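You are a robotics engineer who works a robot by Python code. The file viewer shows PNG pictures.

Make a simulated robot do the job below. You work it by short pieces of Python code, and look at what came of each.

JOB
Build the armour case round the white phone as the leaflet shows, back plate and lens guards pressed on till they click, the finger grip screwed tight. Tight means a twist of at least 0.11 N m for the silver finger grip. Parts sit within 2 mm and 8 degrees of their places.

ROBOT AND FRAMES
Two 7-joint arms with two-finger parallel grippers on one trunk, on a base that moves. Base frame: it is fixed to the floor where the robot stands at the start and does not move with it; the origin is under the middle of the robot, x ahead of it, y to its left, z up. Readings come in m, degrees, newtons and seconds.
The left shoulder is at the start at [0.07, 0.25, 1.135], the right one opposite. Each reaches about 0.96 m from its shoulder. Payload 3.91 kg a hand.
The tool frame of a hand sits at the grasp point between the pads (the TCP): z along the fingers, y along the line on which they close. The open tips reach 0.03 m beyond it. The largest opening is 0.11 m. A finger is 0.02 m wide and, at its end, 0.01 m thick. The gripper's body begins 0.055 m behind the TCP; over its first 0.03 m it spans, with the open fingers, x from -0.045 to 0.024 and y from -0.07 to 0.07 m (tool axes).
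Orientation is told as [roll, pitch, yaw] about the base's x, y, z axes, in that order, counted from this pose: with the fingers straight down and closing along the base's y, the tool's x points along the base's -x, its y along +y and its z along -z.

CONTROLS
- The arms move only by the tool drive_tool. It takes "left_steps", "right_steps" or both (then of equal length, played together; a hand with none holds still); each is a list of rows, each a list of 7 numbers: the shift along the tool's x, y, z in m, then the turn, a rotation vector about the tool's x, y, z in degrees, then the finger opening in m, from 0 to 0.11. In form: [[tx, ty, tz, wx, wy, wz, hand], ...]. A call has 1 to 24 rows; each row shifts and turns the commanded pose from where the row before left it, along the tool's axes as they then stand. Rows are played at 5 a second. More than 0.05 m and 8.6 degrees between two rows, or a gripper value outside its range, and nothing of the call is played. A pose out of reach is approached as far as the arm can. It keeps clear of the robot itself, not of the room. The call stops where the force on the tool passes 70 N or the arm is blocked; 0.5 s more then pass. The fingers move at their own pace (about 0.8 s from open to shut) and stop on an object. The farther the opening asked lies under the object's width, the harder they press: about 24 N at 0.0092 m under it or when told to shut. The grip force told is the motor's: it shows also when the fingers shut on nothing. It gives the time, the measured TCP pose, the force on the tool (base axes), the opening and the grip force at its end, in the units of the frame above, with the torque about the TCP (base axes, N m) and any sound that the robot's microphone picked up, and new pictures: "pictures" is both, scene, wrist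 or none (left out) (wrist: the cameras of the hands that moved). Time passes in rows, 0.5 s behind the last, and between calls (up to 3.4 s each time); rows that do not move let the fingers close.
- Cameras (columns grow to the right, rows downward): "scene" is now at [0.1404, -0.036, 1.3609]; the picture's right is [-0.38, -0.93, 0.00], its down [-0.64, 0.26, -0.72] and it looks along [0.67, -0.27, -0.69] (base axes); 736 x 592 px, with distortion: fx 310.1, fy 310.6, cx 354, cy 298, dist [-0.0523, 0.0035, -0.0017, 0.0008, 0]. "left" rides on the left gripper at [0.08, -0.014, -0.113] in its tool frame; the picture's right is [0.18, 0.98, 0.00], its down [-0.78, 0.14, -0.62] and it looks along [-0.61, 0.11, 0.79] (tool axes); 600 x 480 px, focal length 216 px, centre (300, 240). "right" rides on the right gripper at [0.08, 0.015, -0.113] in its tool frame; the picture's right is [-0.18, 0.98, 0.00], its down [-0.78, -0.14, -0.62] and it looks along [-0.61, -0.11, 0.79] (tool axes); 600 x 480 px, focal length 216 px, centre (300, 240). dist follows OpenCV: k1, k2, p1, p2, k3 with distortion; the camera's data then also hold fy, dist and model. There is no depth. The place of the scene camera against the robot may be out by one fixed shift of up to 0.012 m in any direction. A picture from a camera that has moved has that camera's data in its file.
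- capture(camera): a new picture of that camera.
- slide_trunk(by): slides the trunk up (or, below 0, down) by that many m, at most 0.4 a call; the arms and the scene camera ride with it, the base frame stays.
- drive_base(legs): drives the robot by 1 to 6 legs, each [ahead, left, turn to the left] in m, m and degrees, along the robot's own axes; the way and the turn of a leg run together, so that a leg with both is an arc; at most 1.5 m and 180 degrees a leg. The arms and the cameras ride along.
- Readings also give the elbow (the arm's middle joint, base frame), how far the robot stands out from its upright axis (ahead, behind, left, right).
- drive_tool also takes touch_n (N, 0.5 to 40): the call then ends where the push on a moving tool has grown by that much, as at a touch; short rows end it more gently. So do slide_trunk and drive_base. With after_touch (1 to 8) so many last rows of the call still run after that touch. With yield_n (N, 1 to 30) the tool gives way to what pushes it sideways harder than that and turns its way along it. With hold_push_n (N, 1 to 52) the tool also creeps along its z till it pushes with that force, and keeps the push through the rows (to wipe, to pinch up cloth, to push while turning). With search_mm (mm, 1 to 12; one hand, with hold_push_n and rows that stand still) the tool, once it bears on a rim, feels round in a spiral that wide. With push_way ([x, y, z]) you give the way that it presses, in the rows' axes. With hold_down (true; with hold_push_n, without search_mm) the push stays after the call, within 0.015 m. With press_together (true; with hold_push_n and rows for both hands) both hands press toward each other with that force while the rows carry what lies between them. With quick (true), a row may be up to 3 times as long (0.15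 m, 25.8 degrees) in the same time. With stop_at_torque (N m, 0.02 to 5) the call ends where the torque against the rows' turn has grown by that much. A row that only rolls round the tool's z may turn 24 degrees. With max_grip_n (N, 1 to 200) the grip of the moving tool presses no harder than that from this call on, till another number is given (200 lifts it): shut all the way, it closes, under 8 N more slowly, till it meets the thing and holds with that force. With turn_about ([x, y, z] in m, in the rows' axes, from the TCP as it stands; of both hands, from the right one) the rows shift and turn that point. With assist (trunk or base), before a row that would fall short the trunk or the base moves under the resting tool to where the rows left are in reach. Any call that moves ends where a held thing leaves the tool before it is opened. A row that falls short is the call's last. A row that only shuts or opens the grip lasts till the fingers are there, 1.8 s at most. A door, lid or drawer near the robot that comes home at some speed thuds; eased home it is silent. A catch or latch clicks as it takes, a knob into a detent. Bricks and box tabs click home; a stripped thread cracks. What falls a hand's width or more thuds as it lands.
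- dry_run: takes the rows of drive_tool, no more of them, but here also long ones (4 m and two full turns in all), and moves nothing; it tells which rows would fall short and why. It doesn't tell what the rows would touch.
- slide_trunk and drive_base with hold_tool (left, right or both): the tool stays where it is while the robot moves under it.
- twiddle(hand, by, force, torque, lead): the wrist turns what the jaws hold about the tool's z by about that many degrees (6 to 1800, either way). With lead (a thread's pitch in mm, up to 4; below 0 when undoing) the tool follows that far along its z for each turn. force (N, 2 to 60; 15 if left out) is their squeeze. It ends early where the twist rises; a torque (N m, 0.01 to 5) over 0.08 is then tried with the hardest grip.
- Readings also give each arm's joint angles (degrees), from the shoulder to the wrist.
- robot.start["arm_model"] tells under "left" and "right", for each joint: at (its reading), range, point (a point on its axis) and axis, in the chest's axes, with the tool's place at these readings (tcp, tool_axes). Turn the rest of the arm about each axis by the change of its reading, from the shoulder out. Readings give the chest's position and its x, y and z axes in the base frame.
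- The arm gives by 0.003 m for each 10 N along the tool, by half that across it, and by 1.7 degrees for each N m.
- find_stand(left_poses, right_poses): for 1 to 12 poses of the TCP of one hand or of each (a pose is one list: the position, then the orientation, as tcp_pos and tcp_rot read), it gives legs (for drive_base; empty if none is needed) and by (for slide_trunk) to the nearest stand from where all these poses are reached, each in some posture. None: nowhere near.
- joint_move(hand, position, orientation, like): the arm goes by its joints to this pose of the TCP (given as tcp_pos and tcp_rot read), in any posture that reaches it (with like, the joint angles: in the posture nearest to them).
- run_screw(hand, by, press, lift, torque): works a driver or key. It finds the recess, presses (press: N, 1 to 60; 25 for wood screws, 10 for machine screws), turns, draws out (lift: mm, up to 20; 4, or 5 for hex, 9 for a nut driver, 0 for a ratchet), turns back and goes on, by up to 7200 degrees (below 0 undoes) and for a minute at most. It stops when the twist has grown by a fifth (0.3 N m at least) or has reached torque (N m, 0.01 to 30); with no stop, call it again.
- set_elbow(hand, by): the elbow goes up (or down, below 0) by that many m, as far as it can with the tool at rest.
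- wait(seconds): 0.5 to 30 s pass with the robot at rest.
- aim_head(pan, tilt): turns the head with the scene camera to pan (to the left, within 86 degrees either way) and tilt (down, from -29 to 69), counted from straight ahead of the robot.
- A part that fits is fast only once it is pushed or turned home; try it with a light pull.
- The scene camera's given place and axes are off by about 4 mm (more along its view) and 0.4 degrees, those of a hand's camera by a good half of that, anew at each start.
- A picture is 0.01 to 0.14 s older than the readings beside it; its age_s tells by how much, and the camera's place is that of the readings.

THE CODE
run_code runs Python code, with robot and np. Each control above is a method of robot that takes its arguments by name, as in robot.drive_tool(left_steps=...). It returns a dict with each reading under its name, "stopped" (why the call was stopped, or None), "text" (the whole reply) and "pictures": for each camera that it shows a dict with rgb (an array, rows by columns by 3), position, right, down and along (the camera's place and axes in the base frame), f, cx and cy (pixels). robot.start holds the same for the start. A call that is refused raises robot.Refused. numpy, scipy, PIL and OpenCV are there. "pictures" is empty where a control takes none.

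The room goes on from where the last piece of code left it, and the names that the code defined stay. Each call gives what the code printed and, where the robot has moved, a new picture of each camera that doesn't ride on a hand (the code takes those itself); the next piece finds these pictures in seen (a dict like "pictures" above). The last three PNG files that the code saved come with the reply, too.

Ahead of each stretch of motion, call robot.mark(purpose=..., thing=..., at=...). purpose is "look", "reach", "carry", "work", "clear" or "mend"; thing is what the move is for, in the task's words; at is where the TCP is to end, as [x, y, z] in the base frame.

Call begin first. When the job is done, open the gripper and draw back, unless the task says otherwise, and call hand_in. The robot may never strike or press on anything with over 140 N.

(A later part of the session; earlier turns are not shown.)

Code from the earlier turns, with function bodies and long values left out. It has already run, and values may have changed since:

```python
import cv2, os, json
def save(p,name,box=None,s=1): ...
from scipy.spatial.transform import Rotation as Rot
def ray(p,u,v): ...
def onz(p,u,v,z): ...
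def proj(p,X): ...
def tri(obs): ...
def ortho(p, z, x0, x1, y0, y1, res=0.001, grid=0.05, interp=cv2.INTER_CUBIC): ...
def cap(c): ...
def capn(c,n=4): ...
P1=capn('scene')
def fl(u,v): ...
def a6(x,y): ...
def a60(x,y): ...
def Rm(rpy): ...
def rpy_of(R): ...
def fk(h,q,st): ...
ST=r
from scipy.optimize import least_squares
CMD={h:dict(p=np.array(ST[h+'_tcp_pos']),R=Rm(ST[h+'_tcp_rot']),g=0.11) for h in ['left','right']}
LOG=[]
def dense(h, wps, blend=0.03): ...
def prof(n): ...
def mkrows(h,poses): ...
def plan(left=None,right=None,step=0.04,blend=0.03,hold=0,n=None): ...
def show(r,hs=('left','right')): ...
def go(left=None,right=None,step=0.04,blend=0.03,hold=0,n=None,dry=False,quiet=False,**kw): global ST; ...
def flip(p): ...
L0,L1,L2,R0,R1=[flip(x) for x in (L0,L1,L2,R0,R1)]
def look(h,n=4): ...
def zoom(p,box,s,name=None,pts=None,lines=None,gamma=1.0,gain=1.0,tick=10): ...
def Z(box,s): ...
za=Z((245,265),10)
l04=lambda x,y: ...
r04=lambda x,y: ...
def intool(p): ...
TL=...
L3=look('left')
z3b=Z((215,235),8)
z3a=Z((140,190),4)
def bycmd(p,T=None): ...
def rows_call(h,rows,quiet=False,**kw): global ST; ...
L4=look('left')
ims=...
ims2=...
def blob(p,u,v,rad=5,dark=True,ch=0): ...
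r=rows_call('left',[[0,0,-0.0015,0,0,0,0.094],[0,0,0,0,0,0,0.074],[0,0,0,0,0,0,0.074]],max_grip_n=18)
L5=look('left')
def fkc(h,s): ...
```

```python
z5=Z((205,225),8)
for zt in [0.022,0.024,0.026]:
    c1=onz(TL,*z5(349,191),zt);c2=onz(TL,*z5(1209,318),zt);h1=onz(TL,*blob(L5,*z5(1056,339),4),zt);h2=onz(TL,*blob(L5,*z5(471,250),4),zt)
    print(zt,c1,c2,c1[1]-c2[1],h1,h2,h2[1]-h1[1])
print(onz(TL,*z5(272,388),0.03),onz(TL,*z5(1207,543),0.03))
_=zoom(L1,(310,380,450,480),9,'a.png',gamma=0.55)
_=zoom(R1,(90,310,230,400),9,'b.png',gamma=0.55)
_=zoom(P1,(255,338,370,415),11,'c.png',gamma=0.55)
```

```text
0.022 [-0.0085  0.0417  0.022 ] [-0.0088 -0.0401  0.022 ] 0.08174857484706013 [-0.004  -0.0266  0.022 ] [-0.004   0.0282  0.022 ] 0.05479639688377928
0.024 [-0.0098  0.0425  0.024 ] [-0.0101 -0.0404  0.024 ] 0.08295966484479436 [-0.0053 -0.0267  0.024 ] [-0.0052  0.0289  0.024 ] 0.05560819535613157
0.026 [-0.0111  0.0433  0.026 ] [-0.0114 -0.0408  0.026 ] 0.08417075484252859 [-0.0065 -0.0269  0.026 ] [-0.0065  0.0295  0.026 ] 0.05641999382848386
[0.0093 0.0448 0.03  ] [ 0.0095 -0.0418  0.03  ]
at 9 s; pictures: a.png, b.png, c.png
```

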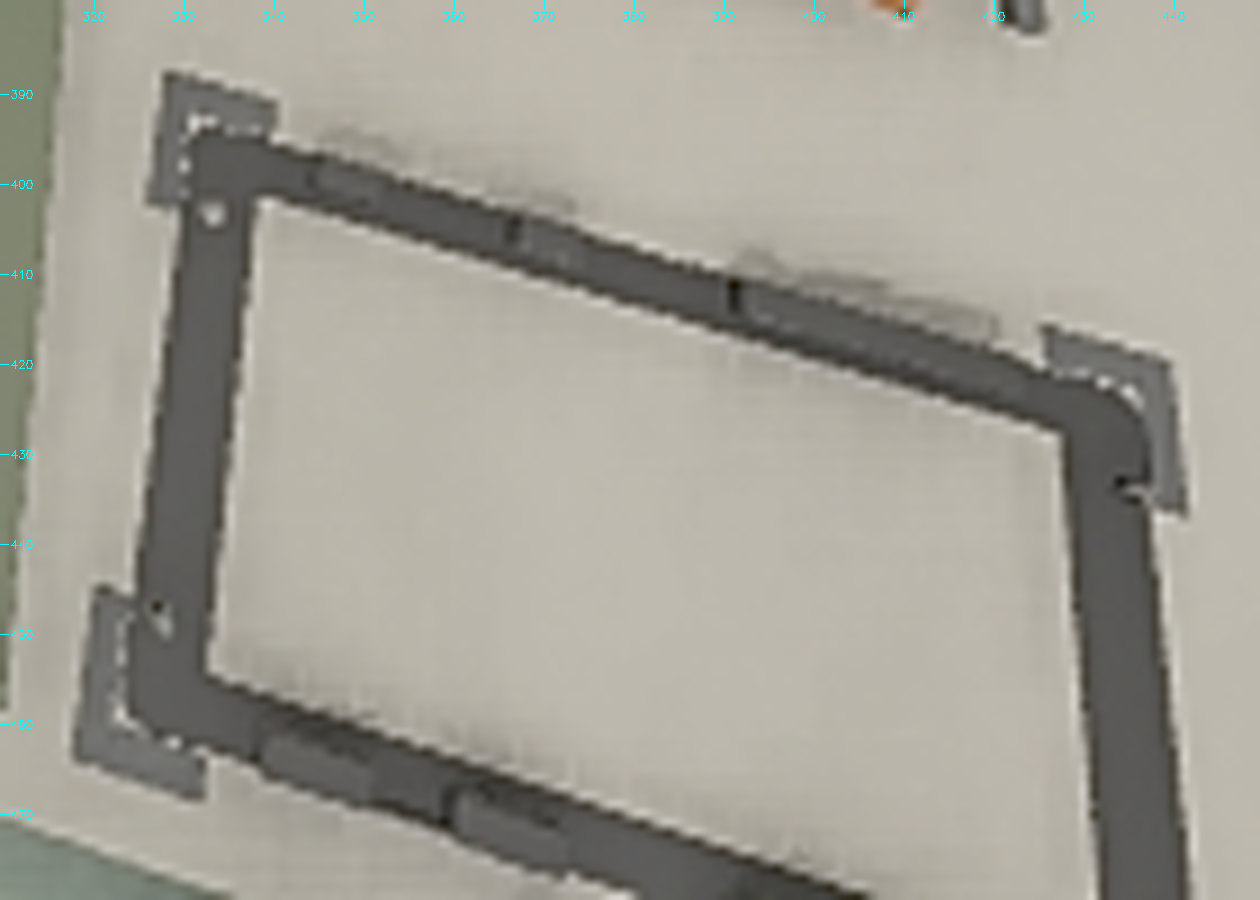

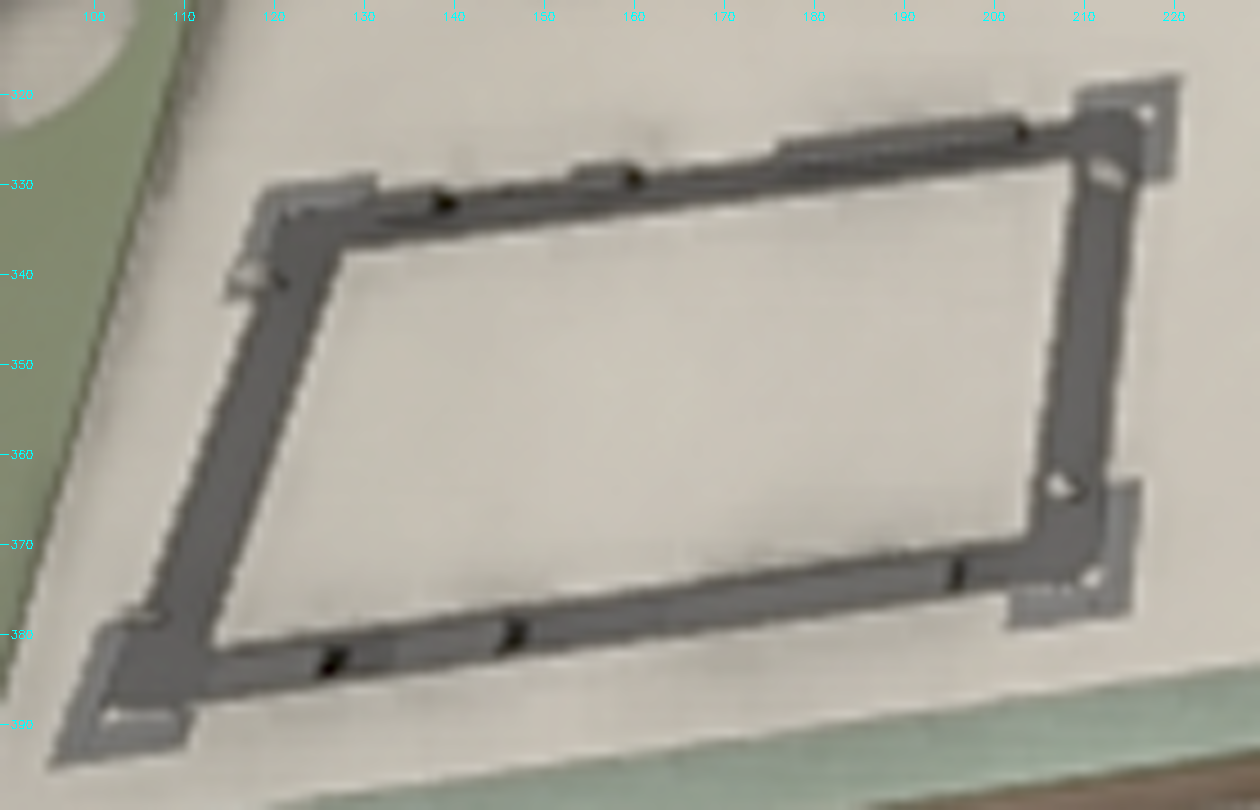

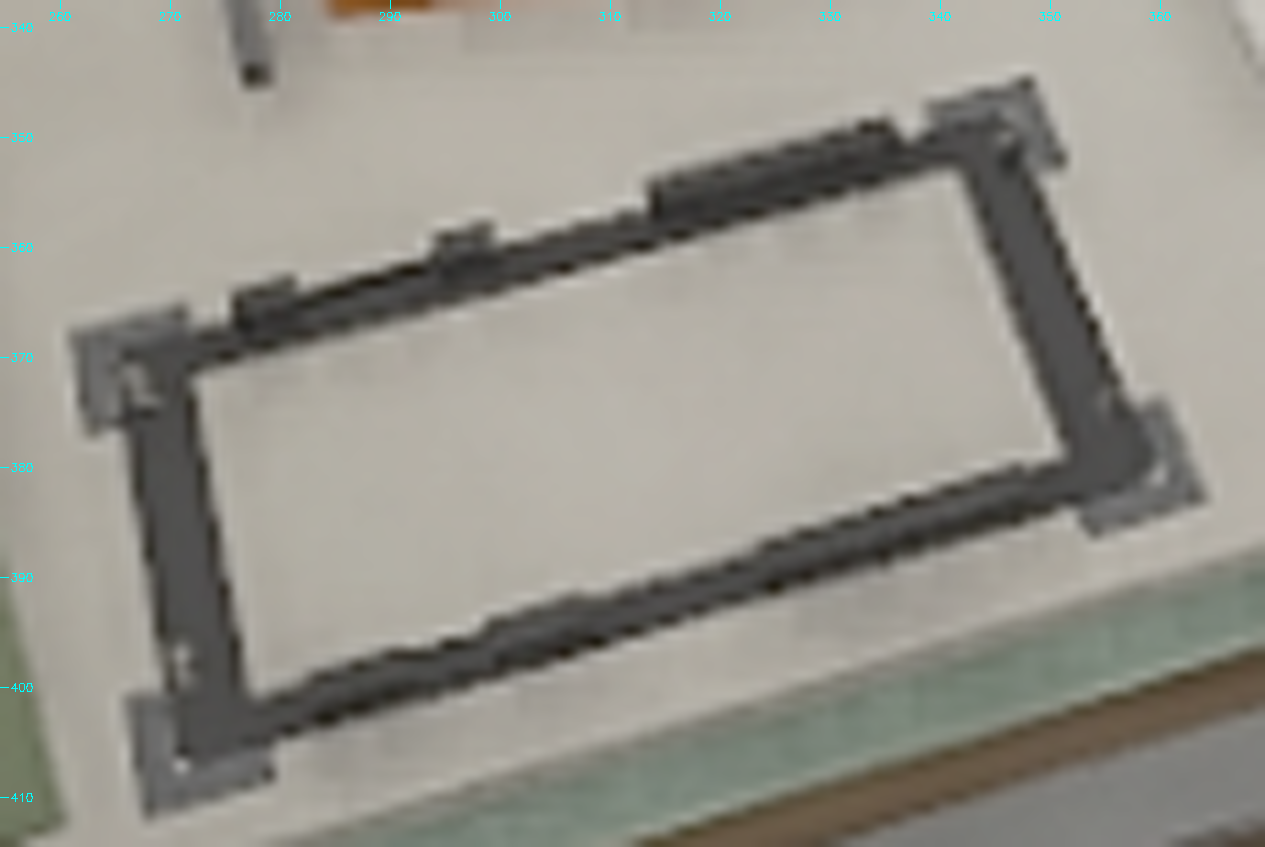

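```python
zl=Z((310,380),9); zr=Z((90,310),9); zp=Z((255,338),11)
print('in FL',tri([(L1,*zl(257,200)),(R1,*zr(343,252)),(P1,*zp(193,376))]))
print('in FR',tri([(L1,*zl(1061,432)),(R1,*zr(1075,158)),(P1,*zp(960,172))]))
print('in NL',tri([(L1,*zl(208,675)),(R1,*zr(212,650)),(P1,*zp(247,708))]))
print('in NR',tri([(R1,*zr(1028,536)),(P1,*zp(1065,458))]))
print('post FR',tri([(L1,*zl(1150,497)),(R1,*zr(1098,170))]))
print('post FL',tri([(L1,*zl(213,213)),(R1,*zr(247,270))]))
print('post NR',onz(R1,*zr(1055,485),0.841))
robot.mark(purpose='carry',thing='orange bumper',at=[0.648,-0.308,0.866])
r=go(left=[([0.6928,0.0102,0.895],[0,0,-74]),([0.653,-0.215,0.895],[0,0,-92.5])])
L6=look('left')
_=zoom(L6,(150,190,470,470),4,'a.png',gamma=0.6)
```

```text
in FL (array([ 0.6829, -0.1655,  0.8299]), [array([-0.1, -1. ]), array([-1. ,  0.3]), array([0.9, 0.3])])
in FR (array([ 0.6753, -0.3091,  0.8298]), [array([ 0.1, -0.7]), array([-0.3,  0.5]), array([0.2, 0. ])])
in NL (array([ 0.6165, -0.1615,  0.8279]), [array([-0.7, -0.9]), array([-1. ,  0.1]), array([1.3, 0.1])])
in NR (array([ 0.6097, -0.3054,  0.8293]), [array([-0.4, -0.6]), array([0.5, 0.4])])
post FR (array([ 0.6686, -0.3178,  0.8403]), [array([ 0.1, -0.4]), array([-0.1,  0.3])])
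post FL (array([ 0.6784, -0.1569,  0.8403]), [array([ 0.2, -0.5]), array([-0.3,  0.4])])
post NR [ 0.6139 -0.3144  0.841 ]
t 12.0 stopped: None
left [0.6502, -0.2124, 0.895] [0.0, -0.2, -92.9] F [-0.3, 0.0, 0.2] M [0.02, 0.0, 0.0] gap 0.0839 grip 17.0 | cmd [ 0.653 -0.215  0.895]
  > left joints allow a turn about the tool's z of: [170.0, -180.0]
at 12 s; pictures: scene, a.png
```

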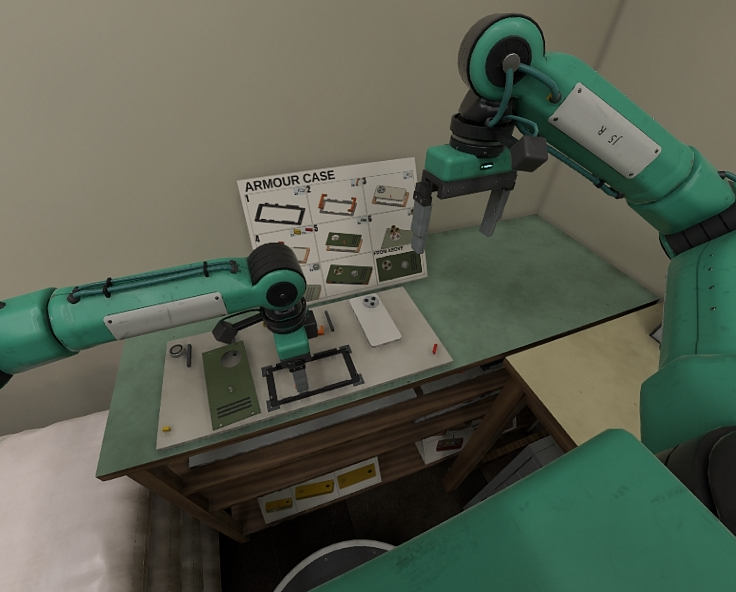

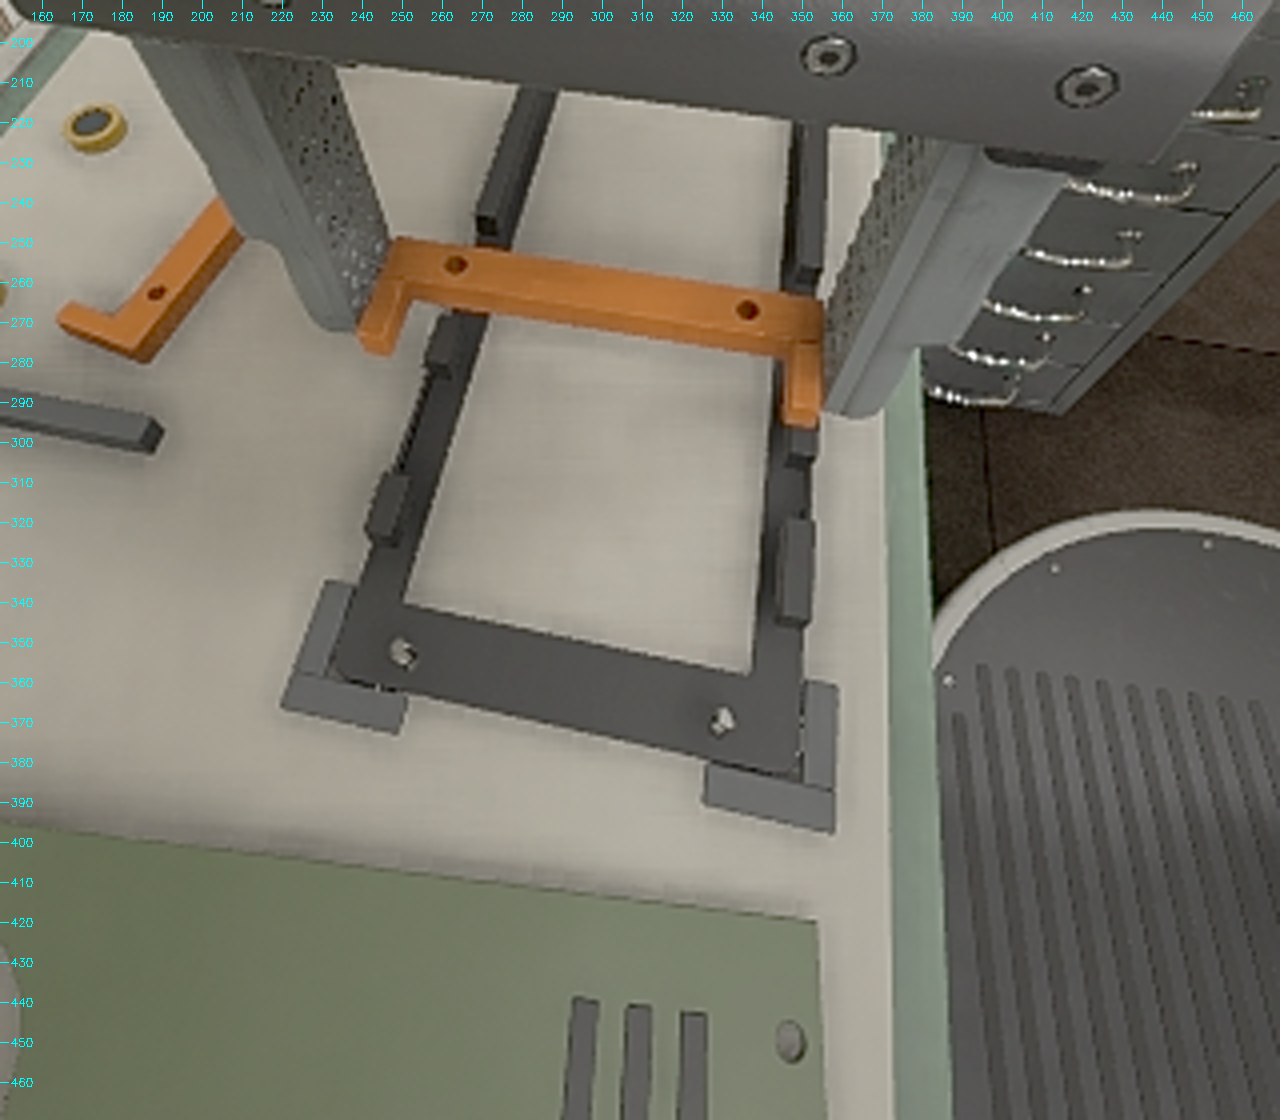

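```python
r=go(left=[([0.6435,-0.3105,0.889],[0,0,-92.7])],step=0.035)
L7=look('left')
_=zoom(L7,(150,190,470,480),4,'a.png',gamma=0.6)
_=zoom(L7,(215,235,385,345),8,'b.png',gamma=0.6)
for p in [L6,L7]:
    a,b=fkc('left',p['st']); print(a,rpy_of(b),np.array(p['st']['left_tcp_pos'])-a,p['position']-b@TL['position']-a)
```

```text
t 13.3 stopped: None
left [0.6407, -0.3097, 0.8897] [0.0, -0.2, -92.9] F [0.1, -0.4, 0.7] M [-0.01, -0.01, -0.02] gap 0.0839 grip 16.4 | cmd [ 0.6435 -0.3105  0.889 ]
  > left joints allow a turn about the tool's z of: [170.0, -170.0]
[ 0.6466 -0.2111  0.8967] [  0.2075  -0.178  -92.6766] [ 0.0036 -0.0013 -0.0017] [ 0.0039  0.0009 -0.0023]
[ 0.6379 -0.3089  0.8936] [  0.2058  -0.2202 -92.7284] [ 0.0028 -0.0008 -0.0039] [ 0.0043  0.0002 -0.0028]
at 13 s; pictures: scene, a.png, b.png
```

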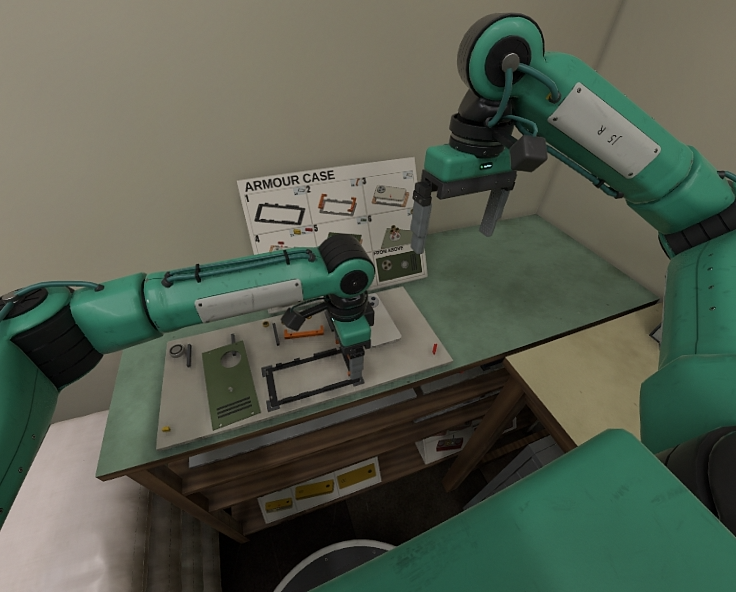

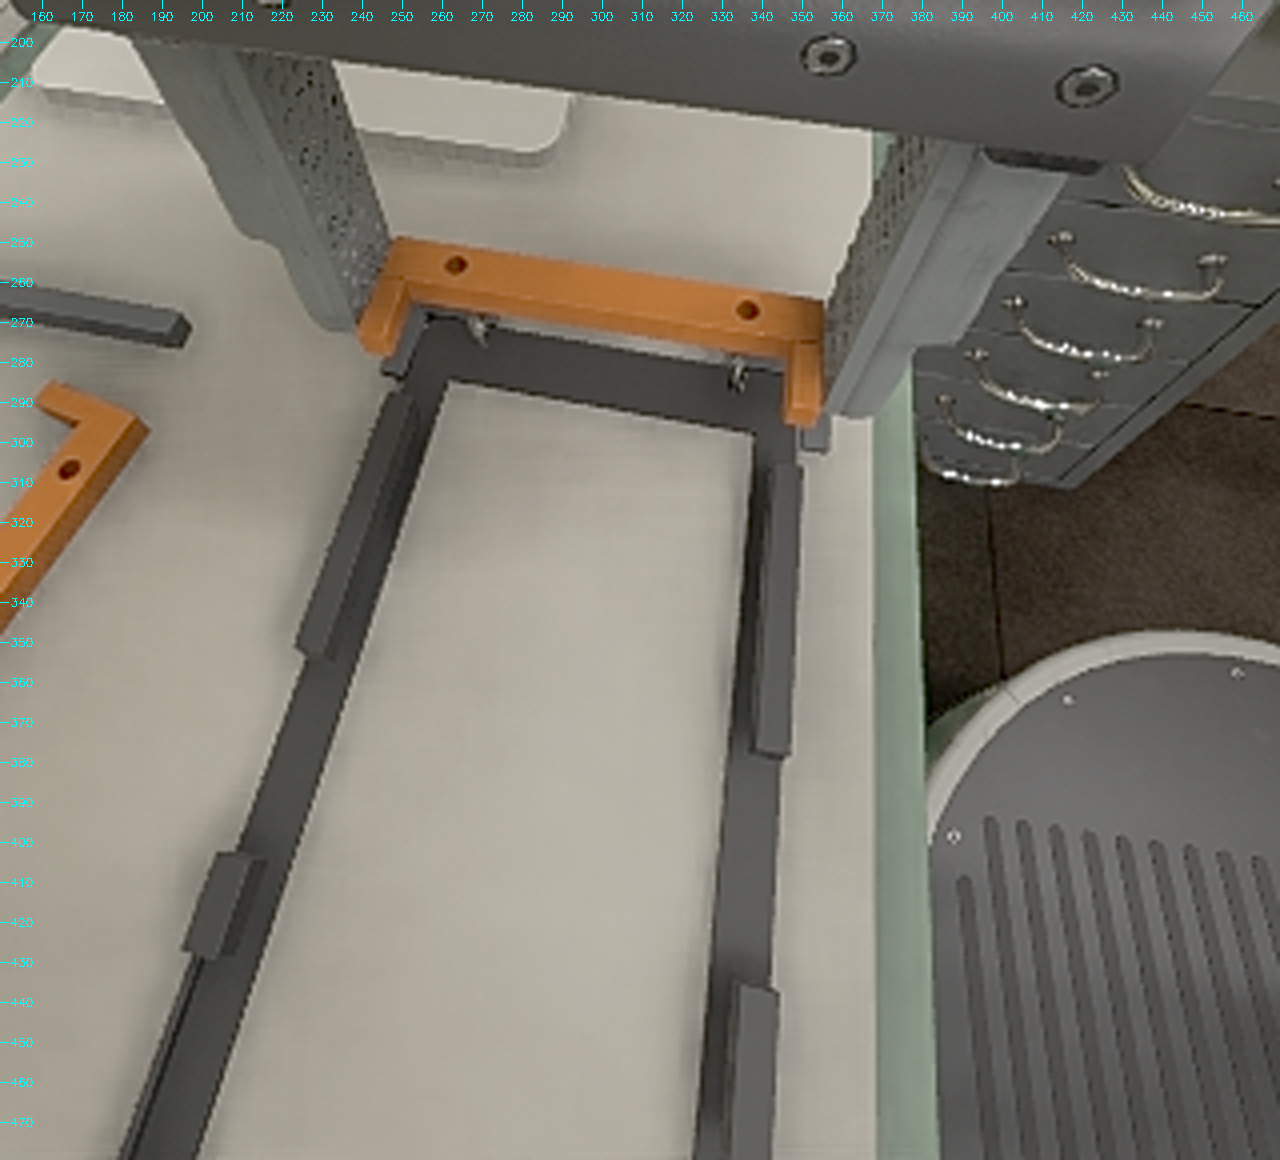

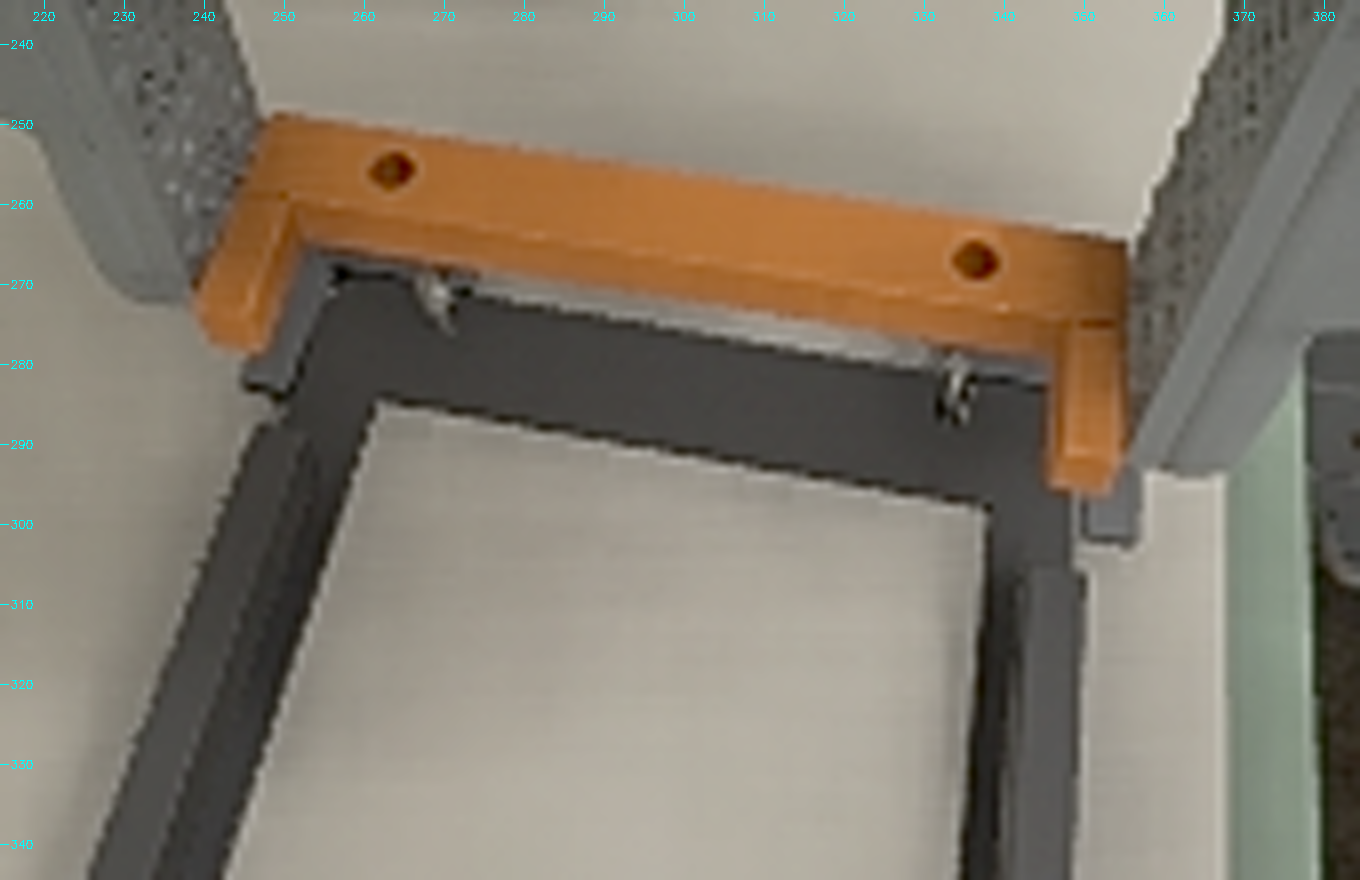

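```python
def bilin(im,uv):
    uv=np.asarray(uv,np.float32); sh=uv.shape[:-1]
    o=cv2.remap(im,uv[...,0].reshape(1,-1),uv[...,1].reshape(1,-1),cv2.INTER_CUBIC,borderMode=cv2.BORDER_REPLICATE)
    return o.reshape(sh+im.shape[2:])
def edgepts(p,a,b,w=2.5,pol=0,chan=None,sp=1.0,trim=1.5):
    # subpixel edge points along pixel segment a-b ; pol>0: brighter on the right of a->b (picture axes)
    im=p['rgb'].astype(np.float32)
    im=im.mean(2) if chan is None else (im@np.array(chan,np.float32))
    a=np.array(a,float);b=np.array(b,float);L_=np.linalg.norm(b-a);t=(b-a)/L_;n=np.array([-t[1],t[0]])
    ss=np.arange(trim,L_-trim+1e-6,sp)
    if len(ss)==0: return np.zeros((0,2))
    ds=np.arange(-w,w+1e-6,0.1)
    P=a+ss[:,None,None]*t+ds[None,:,None]*n
    g=sum(bilin(im,P+0.7*n+k*t)-bilin(im,P-0.7*n+k*t) for k in(-0.7,0,0.7))
    if pol==0:
        m=g.mean(0); pol=np.sign(m[np.argmax(np.abs(m))])
    g=g*pol; k=np.argmax(g,1); ok=(k>0)&(k<len(ds)-1)&(g.max(1)>0.35*np.median(g.max(1)))
    return P[np.arange(len(ss)),k][ok]
def fitline(pts):
    w=np.ones(len(pts))
    for _ in range(8):
        c=(pts*w[:,None]).sum(0)/w.sum(); _,_,V=np.linalg.svd((pts-c)*np.sqrt(w)[:,None],full_matrices=False); n=V[1]; e=(pts-c)@n; w=1/(1+(e/0.3)**2)
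    return np.r_[n,-n@c]
def eline(p,a,b,**k): return fitline(edgepts(p,a,b,**k))
def meet(l1,l2):
    x=np.cross(l1,l2); return x[:2]/x[2]
z4=Z((150,190),4)
E6=dict(F=np.vstack([edgepts(L6,z4(558,95),z4(512,245)),edgepts(L6,z4(488,320),z4(404,602))]),N=np.vstack([edgepts(L6,z4(791,125),z4(779,285)),edgepts(L6,z4(773,365),z4(751,674))]),L=edgepts(L6,z4(404,602),z4(751,674)))
E7=dict(F=edgepts(L7,z4(447,380),z4(193,1155)),N=edgepts(L7,z4(753,435),z4(692,1155)),R=edgepts(L7,z4(447,380),z4(753,435)))
for E in (E6,E7):
    for k,v in E.items():
        l_=fitline(v); X=np.array([onz(TL,*q,0.887)-TL['position'] for q in v])[:,:2]
        c=X.mean(0);d=np.linalg.svd(X-c)[2][0]
        print(k,len(v),np.std(v@l_[:2]+l_[2]),c,np.degrees(np.arctan(d[1]/d[0])))
_=zoom(L6,(215,255,365,400),8,'a.png',gamma=0.55)
save(np.hstack([zoom(L7,(170,335,245,480),8,gamma=0.5),zoom(L7,(310,335,375,480),8,gamma=0.5)]),'b.png')
save(np.hstack([zoom(L6,(255,205,300,290),10,gamma=0.5),zoom(L6,(330,235,375,320),10,gamma=0.5)]),'c.png')
```

```text
F 108 0.09920683757540812 [-0.5135  0.2456] 0.5434686020719535
N 113 0.1445929941716719 [-0.5088 -0.1296] 0.6881015767766752
L 86 0.1405967215533503 [-0.1888  0.0581] -89.47885545295901
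F 201 0.09574384864397734 [-0.0596  0.2762] 0.5466675149534572
N 178 0.17802280111349947 [-0.1018 -0.1076] 0.7141870296719074
R 75 0.13975197497390707 [-0.4494  0.0808] -89.44652665979778
at 13 s; pictures: a.png, b.png, c.png
```

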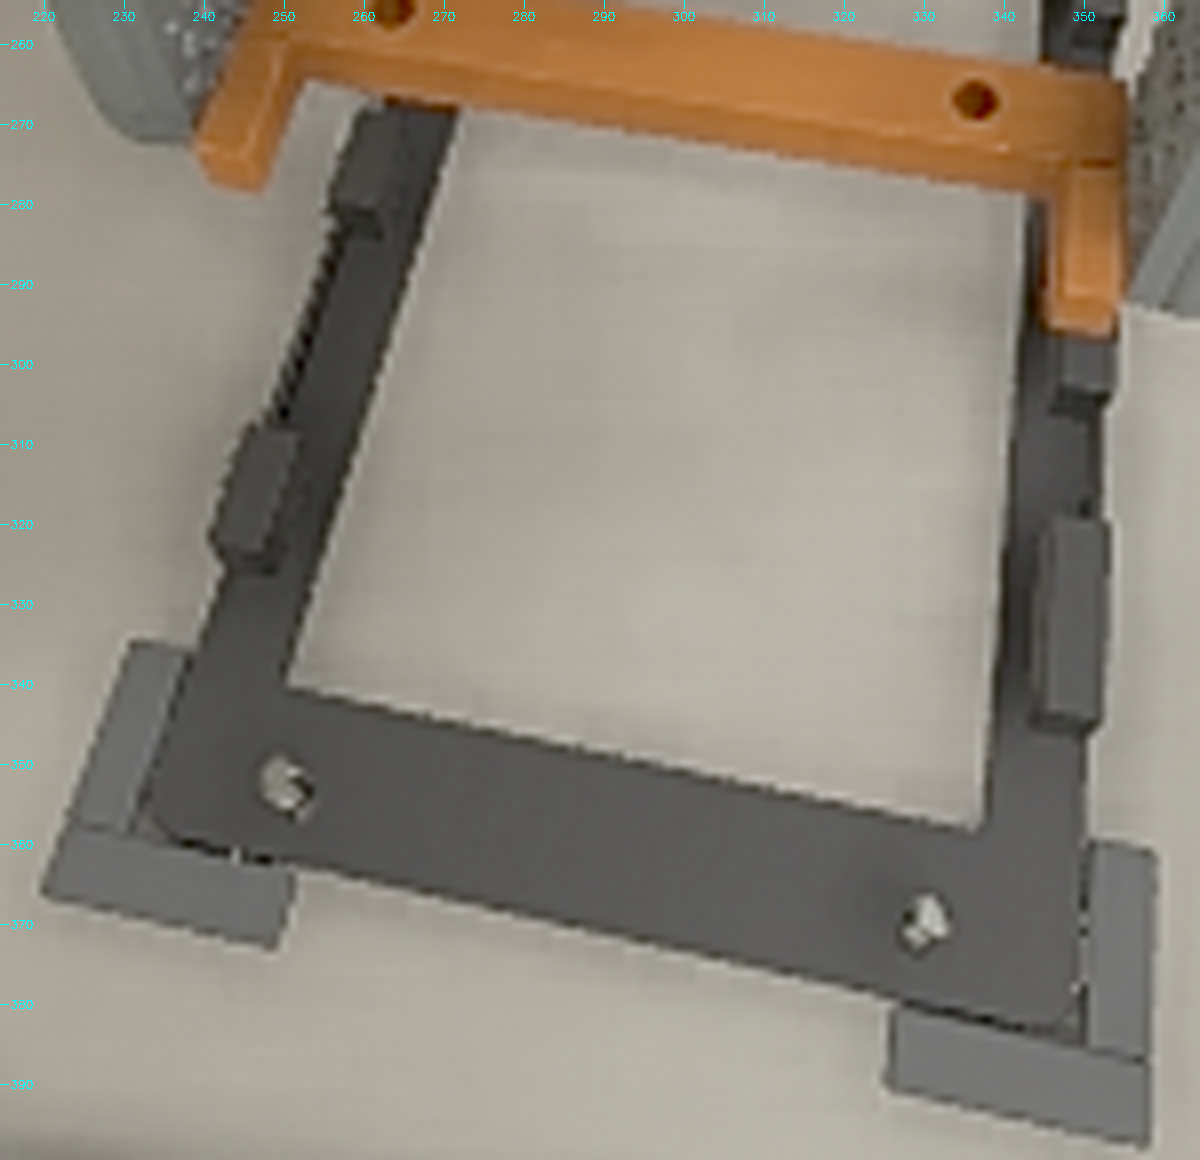

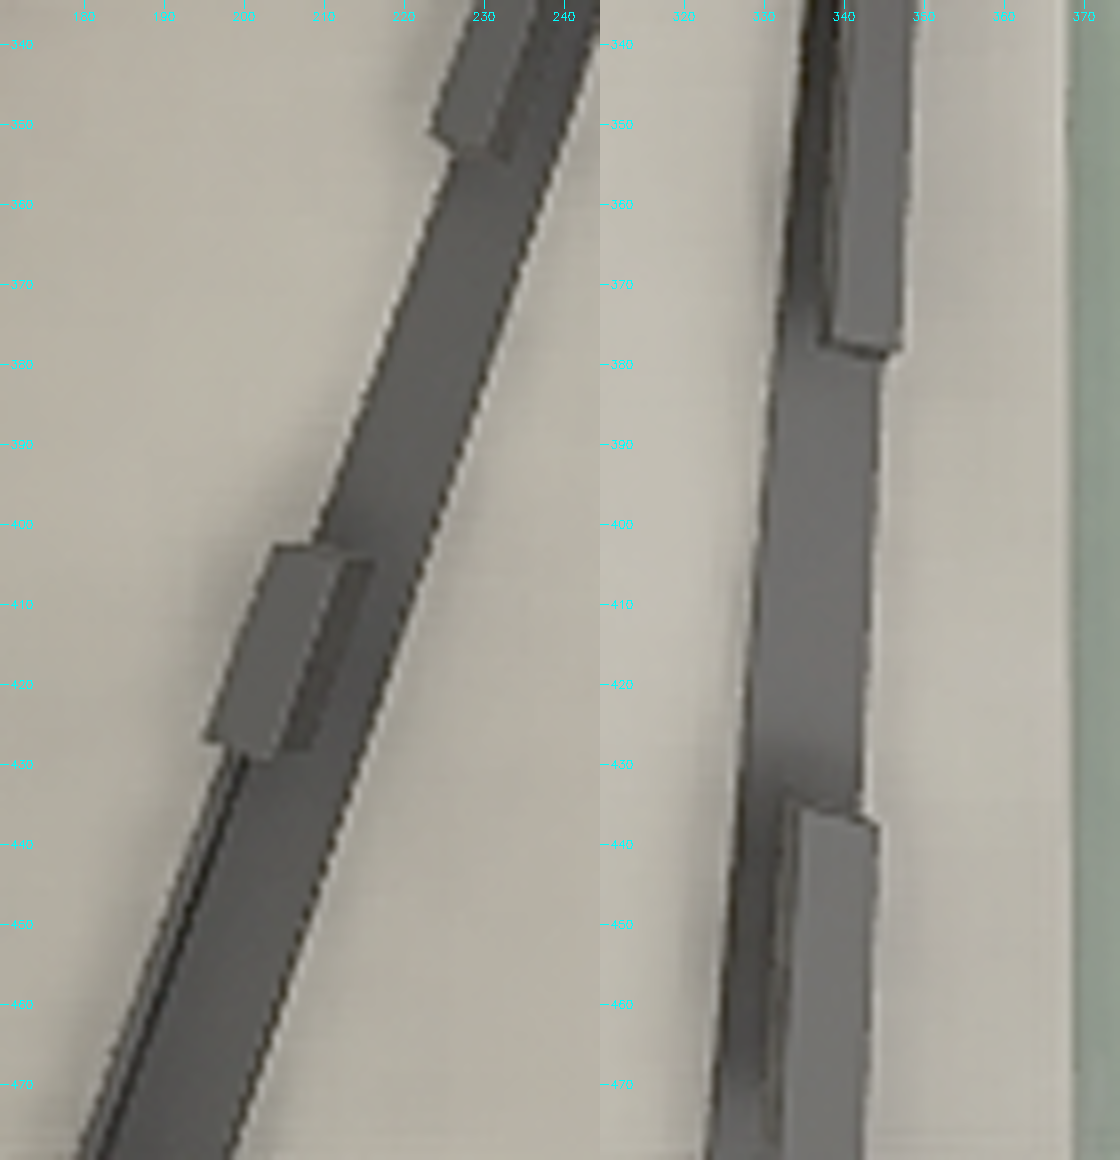

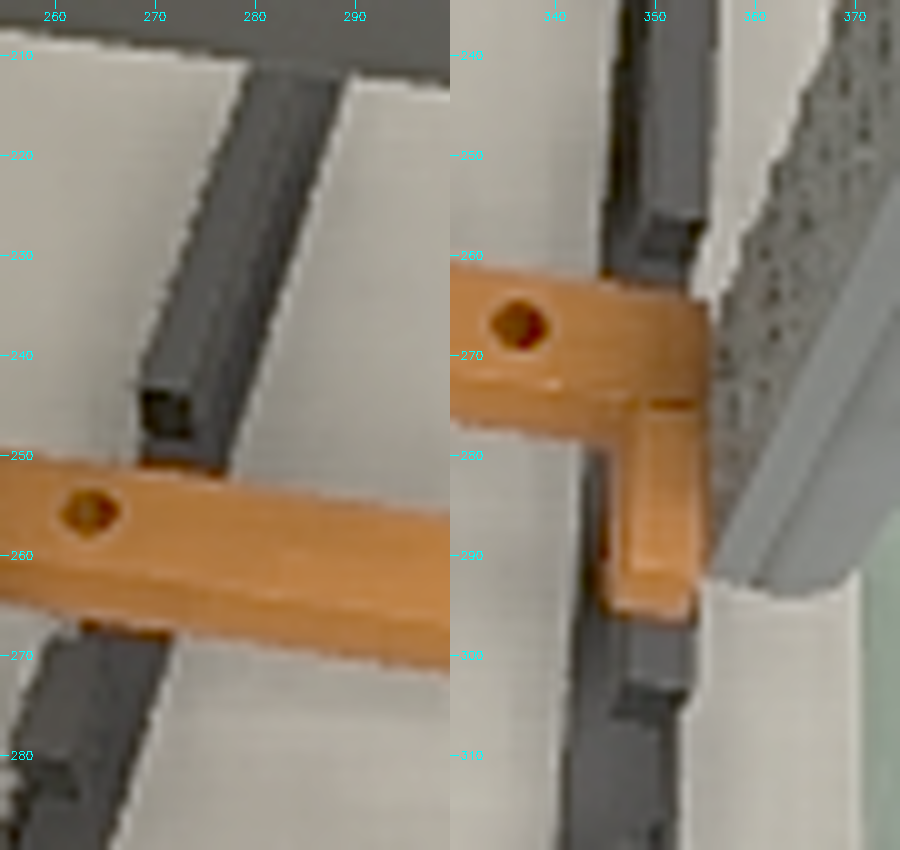

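```python
def camfrom(Rt,pt,T=None,rgb=None):
    T=T or TL
    q=dict(f=215.6,cx=299.5,cy=239.5,position=pt+Rt@T['position'],rgb=rgb)
    for k in ['right','down','along']: q[k]=Rt@T[k]
    return q
# orthonormalise TL
M=Rot.from_matrix(np.stack([TL['right'],TL['down'],TL['along']],1)).as_matrix()
TL['right'],TL['down'],TL['along']=M.T
def pose6(x): return Rm(x[3:6]),np.array(x[:3])/1000
def cam6(x,T=None,rgb=None): return camfrom(*pose6(x),T,rgb)
def pj(c,X): return proj(c,np.array(X,float)/1000)
def lres(c,A,B,pts):
    a,b=pj(c,[A,B]); t=(b-a)/np.linalg.norm(b-a); n=np.array([-t[1],t[0]]); return (pts-a)@n
def two(pts):
    l_=fitline(pts); n=l_[:2]; q=pts-np.outer(pts@n+l_[2],n); t=np.array([-n[1],n[0]]); s=q@t; c=q.mean(0); return np.array([c-t*s.std(),c+t*s.std()])
z6=Z((215,255),8); z7a=Z((170,335),8); z7b=lambda x,y:Z((310,335),8)(x-600,y); z6c=Z((255,205),10); z6d=lambda x,y:Z((330,235),10)(x-450,y); z7=Z((215,235),8)
E6['oL']=edgepts(L6,z6(305,868),z6(880,1000)); E6['oN']=edgepts(L6,z6(1087,740),z6(1085,838)); E6['oF']=edgepts(L6,z6(227,570),z6(197,645))
E6['wN']=np.vstack([edgepts(L6,z6(1112,520),z6(1102,722)),edgepts(L6,(356.5,222),(355.3,256))]); E6['wF']=np.vstack([edgepts(L6,z6(246,424),z6(208,542)),edgepts(L6,z6c(246,66),z6c(137,385))])
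E7['oN']=edgepts(L7,z7b(882,368),z7b(860,810)); E7['oF']=edgepts(L7,z7a(450,160),z7a(313,535)); E7['oR']=edgepts(L7,z7(490,298),z7(900,364),w=1.5,pol=-1)
E7['wN']=np.vstack([edgepts(L7,z7(1086,575),z7b(902,345)),edgepts(L7,z7b(878,830),z7b(866,1150))]); E7['wF']=np.vstack([edgepts(L7,z7(255,425),z7a(430,130)),edgepts(L7,z7a(273,545),z7a(205,738))])
E6t={k:two(v) for k,v in E6.items()};E7t={k:two(v) for k,v in E7.items()}
names=['a','b','A','B','t','hw','py','hp','f1','f2','f3','f4','f5','n1','n2','n3','n4','n5','wi']
x0=dict(a=33,b=72,A=42,B=85,t=1.5,hw=9,py=80,hp=12,f1=-20,f2=10,f3=20,f4=45,f5=60,n1=-20,n2=10,n3=30,n4=40,n5=60,wi=37)
def fsegs(m):
    a,b,A,B,t,hw=[m[k] for k in ['a','b','A','B','t','hw']]
    return dict(F=([a,-b,0],[a,b,0]),N=([-a,-b,0],[-a,b,0]),R=([-a,-b,0],[a,-b,0]),L=([-a,b,t],[a,b,t]),oL=([-A,B,0],[A,B,0]),oR=([-A,-B,t],[A,-B,t]),oN=([-A,-b,t],[-A,b,t]),oF=([A,-b,t],[A,b,t]),wN=([-A,-b,hw],[-A,b,hw]),wF=([A,-b,hw],[A,b,hw]))
DH=56.4
def res(x):
    m=dict(zip(names,x[12:])); S=fsegs(m); c6,c7=cam6(x[:6]),cam6(x[6:12]); o=[]
    for c,E in((c6,E6t),(c7,E7t)):
        for k,v in E.items(): o+=list(lres(c,*S[k],v)/0.12)
    A,hw,t,wi=m['A'],m['hw'],m['t'],m['wi']
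    P=[(c7,[A,m['f1'],hw],z7a(429,132)),(c7,[A,m['f2'],hw],z7a(273,542)),(c7,[A,m['f3'],hw],z7a(203,740)),(c7,[-A,m['n1'],hw],z7b(902,349)),(c7,[-A,m['n2'],hw],z7b(879,824)),
       (c7,[wi,m['f2'],t],z7a(375,560)),(c7,[wi,m['f2'],hw],z7a(343,560)),(c7,[wi,m['f1'],t],z7a(510,166)),(c7,[-wi,m['n2'],hw],z7b(801,806)),(c7,[-wi,m['n1'],hw],z7b(833,337)),
       (c6,[A,m['f1'],hw],z6c(138,387)),(c6,[-A,m['n1'],hw],z6d(708,219)),(c6,[A,m['f3'],hw],z6(326,203)),(c6,[A,m['f4'],hw],z6(246,421)),(c6,[A,m['f5'],hw],z6(207,543)),
       (c6,[-A,m['n3'],hw],z6(1114,394)),(c6,[-A,m['n4'],hw],z6(1112,519)),(c6,[-A,m['n5'],hw],z6(1102,724)),
       (c6,[DH/2,m['py'],m['hp']],z6(279,776)),(c6,[-DH/2,m['py'],m['hp']],z6(930,915)),(c6,[DH/2,m['py'],t],z6(297,799)),(c6,[-DH/2,m['py'],t],z6(918,935)),
       (c7,[DH/2,-m['py'],m['hp']],z7(431,282)),(c7,[-DH/2,-m['py'],m['hp']],z7(957,364)),(c7,[-DH/2,-m['py'],t],z7(953,410))]
    for c,X,uv in P: o+=list((pj(c,X)[0]-uv)/0.4)
    a6,b6=fkc('left',L6['st']);a7,b7=fkc('left',L7['st']); R6,p6=pose6(x[:6]);R7,p7=pose6(x[6:12])
    o+=list((R6.T@(p7-p6)-b6.T@(a7-a6))/0.001)+list(np.degrees(Rot.from_matrix((R6.T@R7).T@(b6.T@b7)).as_rotvec())/0.1)
    o+=[(t-1.5)/0.7]
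    return np.array(o)
s=least_squares(res,np.r_[[3,23,66,0,0,-89.4],[0,-74,62,0,0,-89.4],[x0[k] for k in names]],loss='soft_l1')
FM=dict(zip(names,s.x[12:])); print({k:round(v,2) for k,v in FM.items()}); print(s.x[:6],s.x[6:12]); print(np.round(s.fun,1))
X6,X7=s.x[:6],s.x[6:12]
h1=blob(L7,*z7(976,260),4);h2=blob(L7,*z7(393,171),4)
A_=onz(TL,*h1,0.887)-TL['position'];B_=onz(TL,*h2,0.887)-TL['position'];H=DH/1000/np.linalg.norm(A_-B_)
HB=np.array([TL['position']+A_*H,TL['position']+B_*H]); print(HB)
R7,p7=pose6(X7); print((HB@R7.T+p7)*1000)
for a,b in [(z7(290,114),z7(1120,240)),(z7(330,250),z7(1030,355))]:
    q=two(edgepts(L7,a,b,chan=[1,0,-1])); print(np.array([onz(cam6(X7),*u,(HB@R7.T+p7)[0,2]) for u in q])*1000)
```

```text
{'a': np.float64(33.23), 'b': np.float64(71.32), 'A': np.float64(42.22), 'B': np.float64(85.36), 't': np.float64(1.78), 'hw': np.float64(10.07), 'py': np.float64(80.43), 'hp': np.float64(12.53), 'f1': np.float64(-14.25), 'f2': np.float64(14.24), 'f3': np.float64(25.73), 'f4': np.float64(50.34), 'f5': np.float64(62.25), 'n1': np.float64(-14.2), 'n2': np.float64(14.25), 'n3': np.float64(31.68), 'n4': np.float64(44.16), 'n5': np.float64(62.42), 'wi': np.float64(36.75)}
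[  3.1379  24.4574  64.2873   0.3818   0.0627 -89.41  ] [ -0.3366 -73.5296  60.1234   0.3644   0.0347 -89.4058]
[ 0.3  0.6  0.3 -0.8 -0.1 -0.  -0.3  0.2  0.1 -1.3 -0.4  0.1 -0.1  0.8  0.4 -0.4 -0.4  0.1 -0.5  0.9  0.3 -0.4  0.5  0.3  0.2 -0.   0.1 -0.3 -0.5 -0.5  0.8
  0.1 -1.2  0.   0.2  0.  -0.8 -0.1 -0.4  0.4  0.1  0.3  0.   0.2 -0.6 -0.3 -0.1 -0.5 -0.1 -0.3 -0.4 -0.6 -1.3 -0.1  1.   0.2 -0.7 -0.7  0.1  0.  -1.  -0.3
  0.8  0.   0.   0.   0.9  0.  -0.5  0.   0.2  0.5  0.8  0.5 -0.3 -0.2  0.2 -0.6  1.3  1.3 -1.3  1.5  0.1 -0.3  0.6 -0.2 -0.1  0.6  0.4]
[[-0.0065 -0.027   0.0262]
 [-0.0066  0.0294  0.0262]]
[[-27.0698 -80.2753  33.7522]
 [ 29.3275 -79.8493  34.1108]]
[[ 23.1039 -84.7637  33.7522]
 [-22.6164 -85.0854  33.7522]]
[[-18.5479 -71.3058  33.7522]
 [ 18.0619 -70.9666  33.7522]]
at 13 s; pictures: none, as the robot has not moved
```

```python
def predict(X,pa,pb,h=None):
    h=h or pa['hand']; a,A=fkc(h,pa['st']); b,B=fkc(h,pb['st']); R,p=pose6(X)
    return np.r_[(p+R@A.T@(b-a))*1000,rpy_of(R@A.T@B)]
def locate(p,X0,segs,T=None,sig=(2,2,2,0.15,0.15,0.4),ws=(3,1.5),name=None,box=(150,190,470,480),s=4,extra=None):
    X=np.array(X0,float)
    for w in ws:
        c=cam6(X,T); obs=[]
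        for sg in segs:
            A,B=sg[:2]; kw=sg[2] if len(sg)>2 else {}
            a,b=pj(c,[A,B]); kw=dict(kw)
            if 'bright' in kw:
                q=pj(c,np.array(A)+np.array(kw.pop('bright')))[0]; t=b-a; kw['pol']=np.sign((q-a)@np.array([-t[1],t[0]]))
            e=edgepts(p,a,b,w=w,**kw)
            e=e[(e[:,0]>3)&(e[:,0]<596)&(e[:,1]>3)&(e[:,1]<476)]
            if len(e)>=4: obs.append((A,B,two(e),len(e)))
        def f(x):
            c=cam6(x,T); return np.r_[np.concatenate([lres(c,A,B,q)/(0.12+1.0/n) for A,B,q,n in obs]),(x-X0)/np.array(sig)]
        so=least_squares(f,X,loss='soft_l1'); X=so.x
    print('pose',np.round(X,2),'pred',np.round(X0,2),'res',np.round(so.fun,1))
    if name:
        c=cam6(X,T); zoom(p,box,s,name,lines=[pj(c,[sg[0],sg[1]]) for sg in segs]+[(pj(c,e),(255,0,255)) for e in (extra or [])],gamma=0.6)
    return X
def relmove(h,X,dp,drot=(0,0,0),g=None,n=None,hold=0,**kw):
    # dp (mm), drot (deg) in frame axes, from tool pose X in frame axes
    R,_=pose6(X); d=R.T@np.array(dp,float)/1000; w=R.T@np.array(drot,float)
    n=n or max(1,int(np.ceil(np.linalg.norm(d)/0.006)))
    g=CMD[h]['g'] if g is None else g
    return rows_call(h,[np.r_[d/n,w/n,g]]*n+[[0,0,0,0,0,0,g]]*hold,**kw)
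m=FM;a,b,A,B,t,hw=[m[k] for k in ['a','b','A','B','t','hw']]
SEG_R=[([a,-55,0],[a,30,0],dict(bright=[-1,0,0])),([-a,-55,0],[-a,25,0],dict(bright=[1,0,0])),([-30,-b,0],[30,-b,0],dict(bright=[0,1,0])),
 ([A,-55,hw],[A,-15,hw],dict(bright=[1,0,0])),([-A,-55,hw],[-A,-15,hw],dict(bright=[-1,0,0])),([A,-11,t],[A,11,t],dict(bright=[1,0,0])),([-A,-11,t],[-A,11,t],dict(bright=[-1,0,0]))]
r=relmove('left',X7,[-1.1,-0.45,-11],[0,0,-0.43])
L8=look('left')
X8=locate(L8,predict(X7,L7,L8),SEG_R,name='a.png')
def inframe(X,P): R,p=pose6(X); return (np.array(P)@R.T+p)*1000
print(inframe(X8,HB),inframe(X8,HB).mean(0))
```

```text
t 14.1 stopped: None
left [0.6409, -0.3096, 0.8792] [0.0, -0.1, -93.4] F [-0.1, 0.2, -1.0] M [0.0, 0.03, -0.02] gap 0.0839 grip 16.9 | cmd [ 0.6423 -0.3109  0.878 ]
  > left joints allow a turn about the tool's z of: [170.0, -180.0]
pose [ -1.66 -73.38  48.95   0.36   0.15 -89.87] pred [ -1.84 -73.42  48.43   0.36   0.09 -89.93] res [-0.2 -0.6 -0.1  0.9 -0.2  0.2  0.4  0.4  0.3 -0.8 -0.1 -0.1 -0.5  0.4  0.1  0.   0.3 -0.   0.4  0.2]
[[-28.4475 -79.8608  22.5641]
 [ 27.9514 -79.8885  22.9169]] [ -0.2481 -79.8747  22.7405]
at 14 s; pictures: scene, a.png
```

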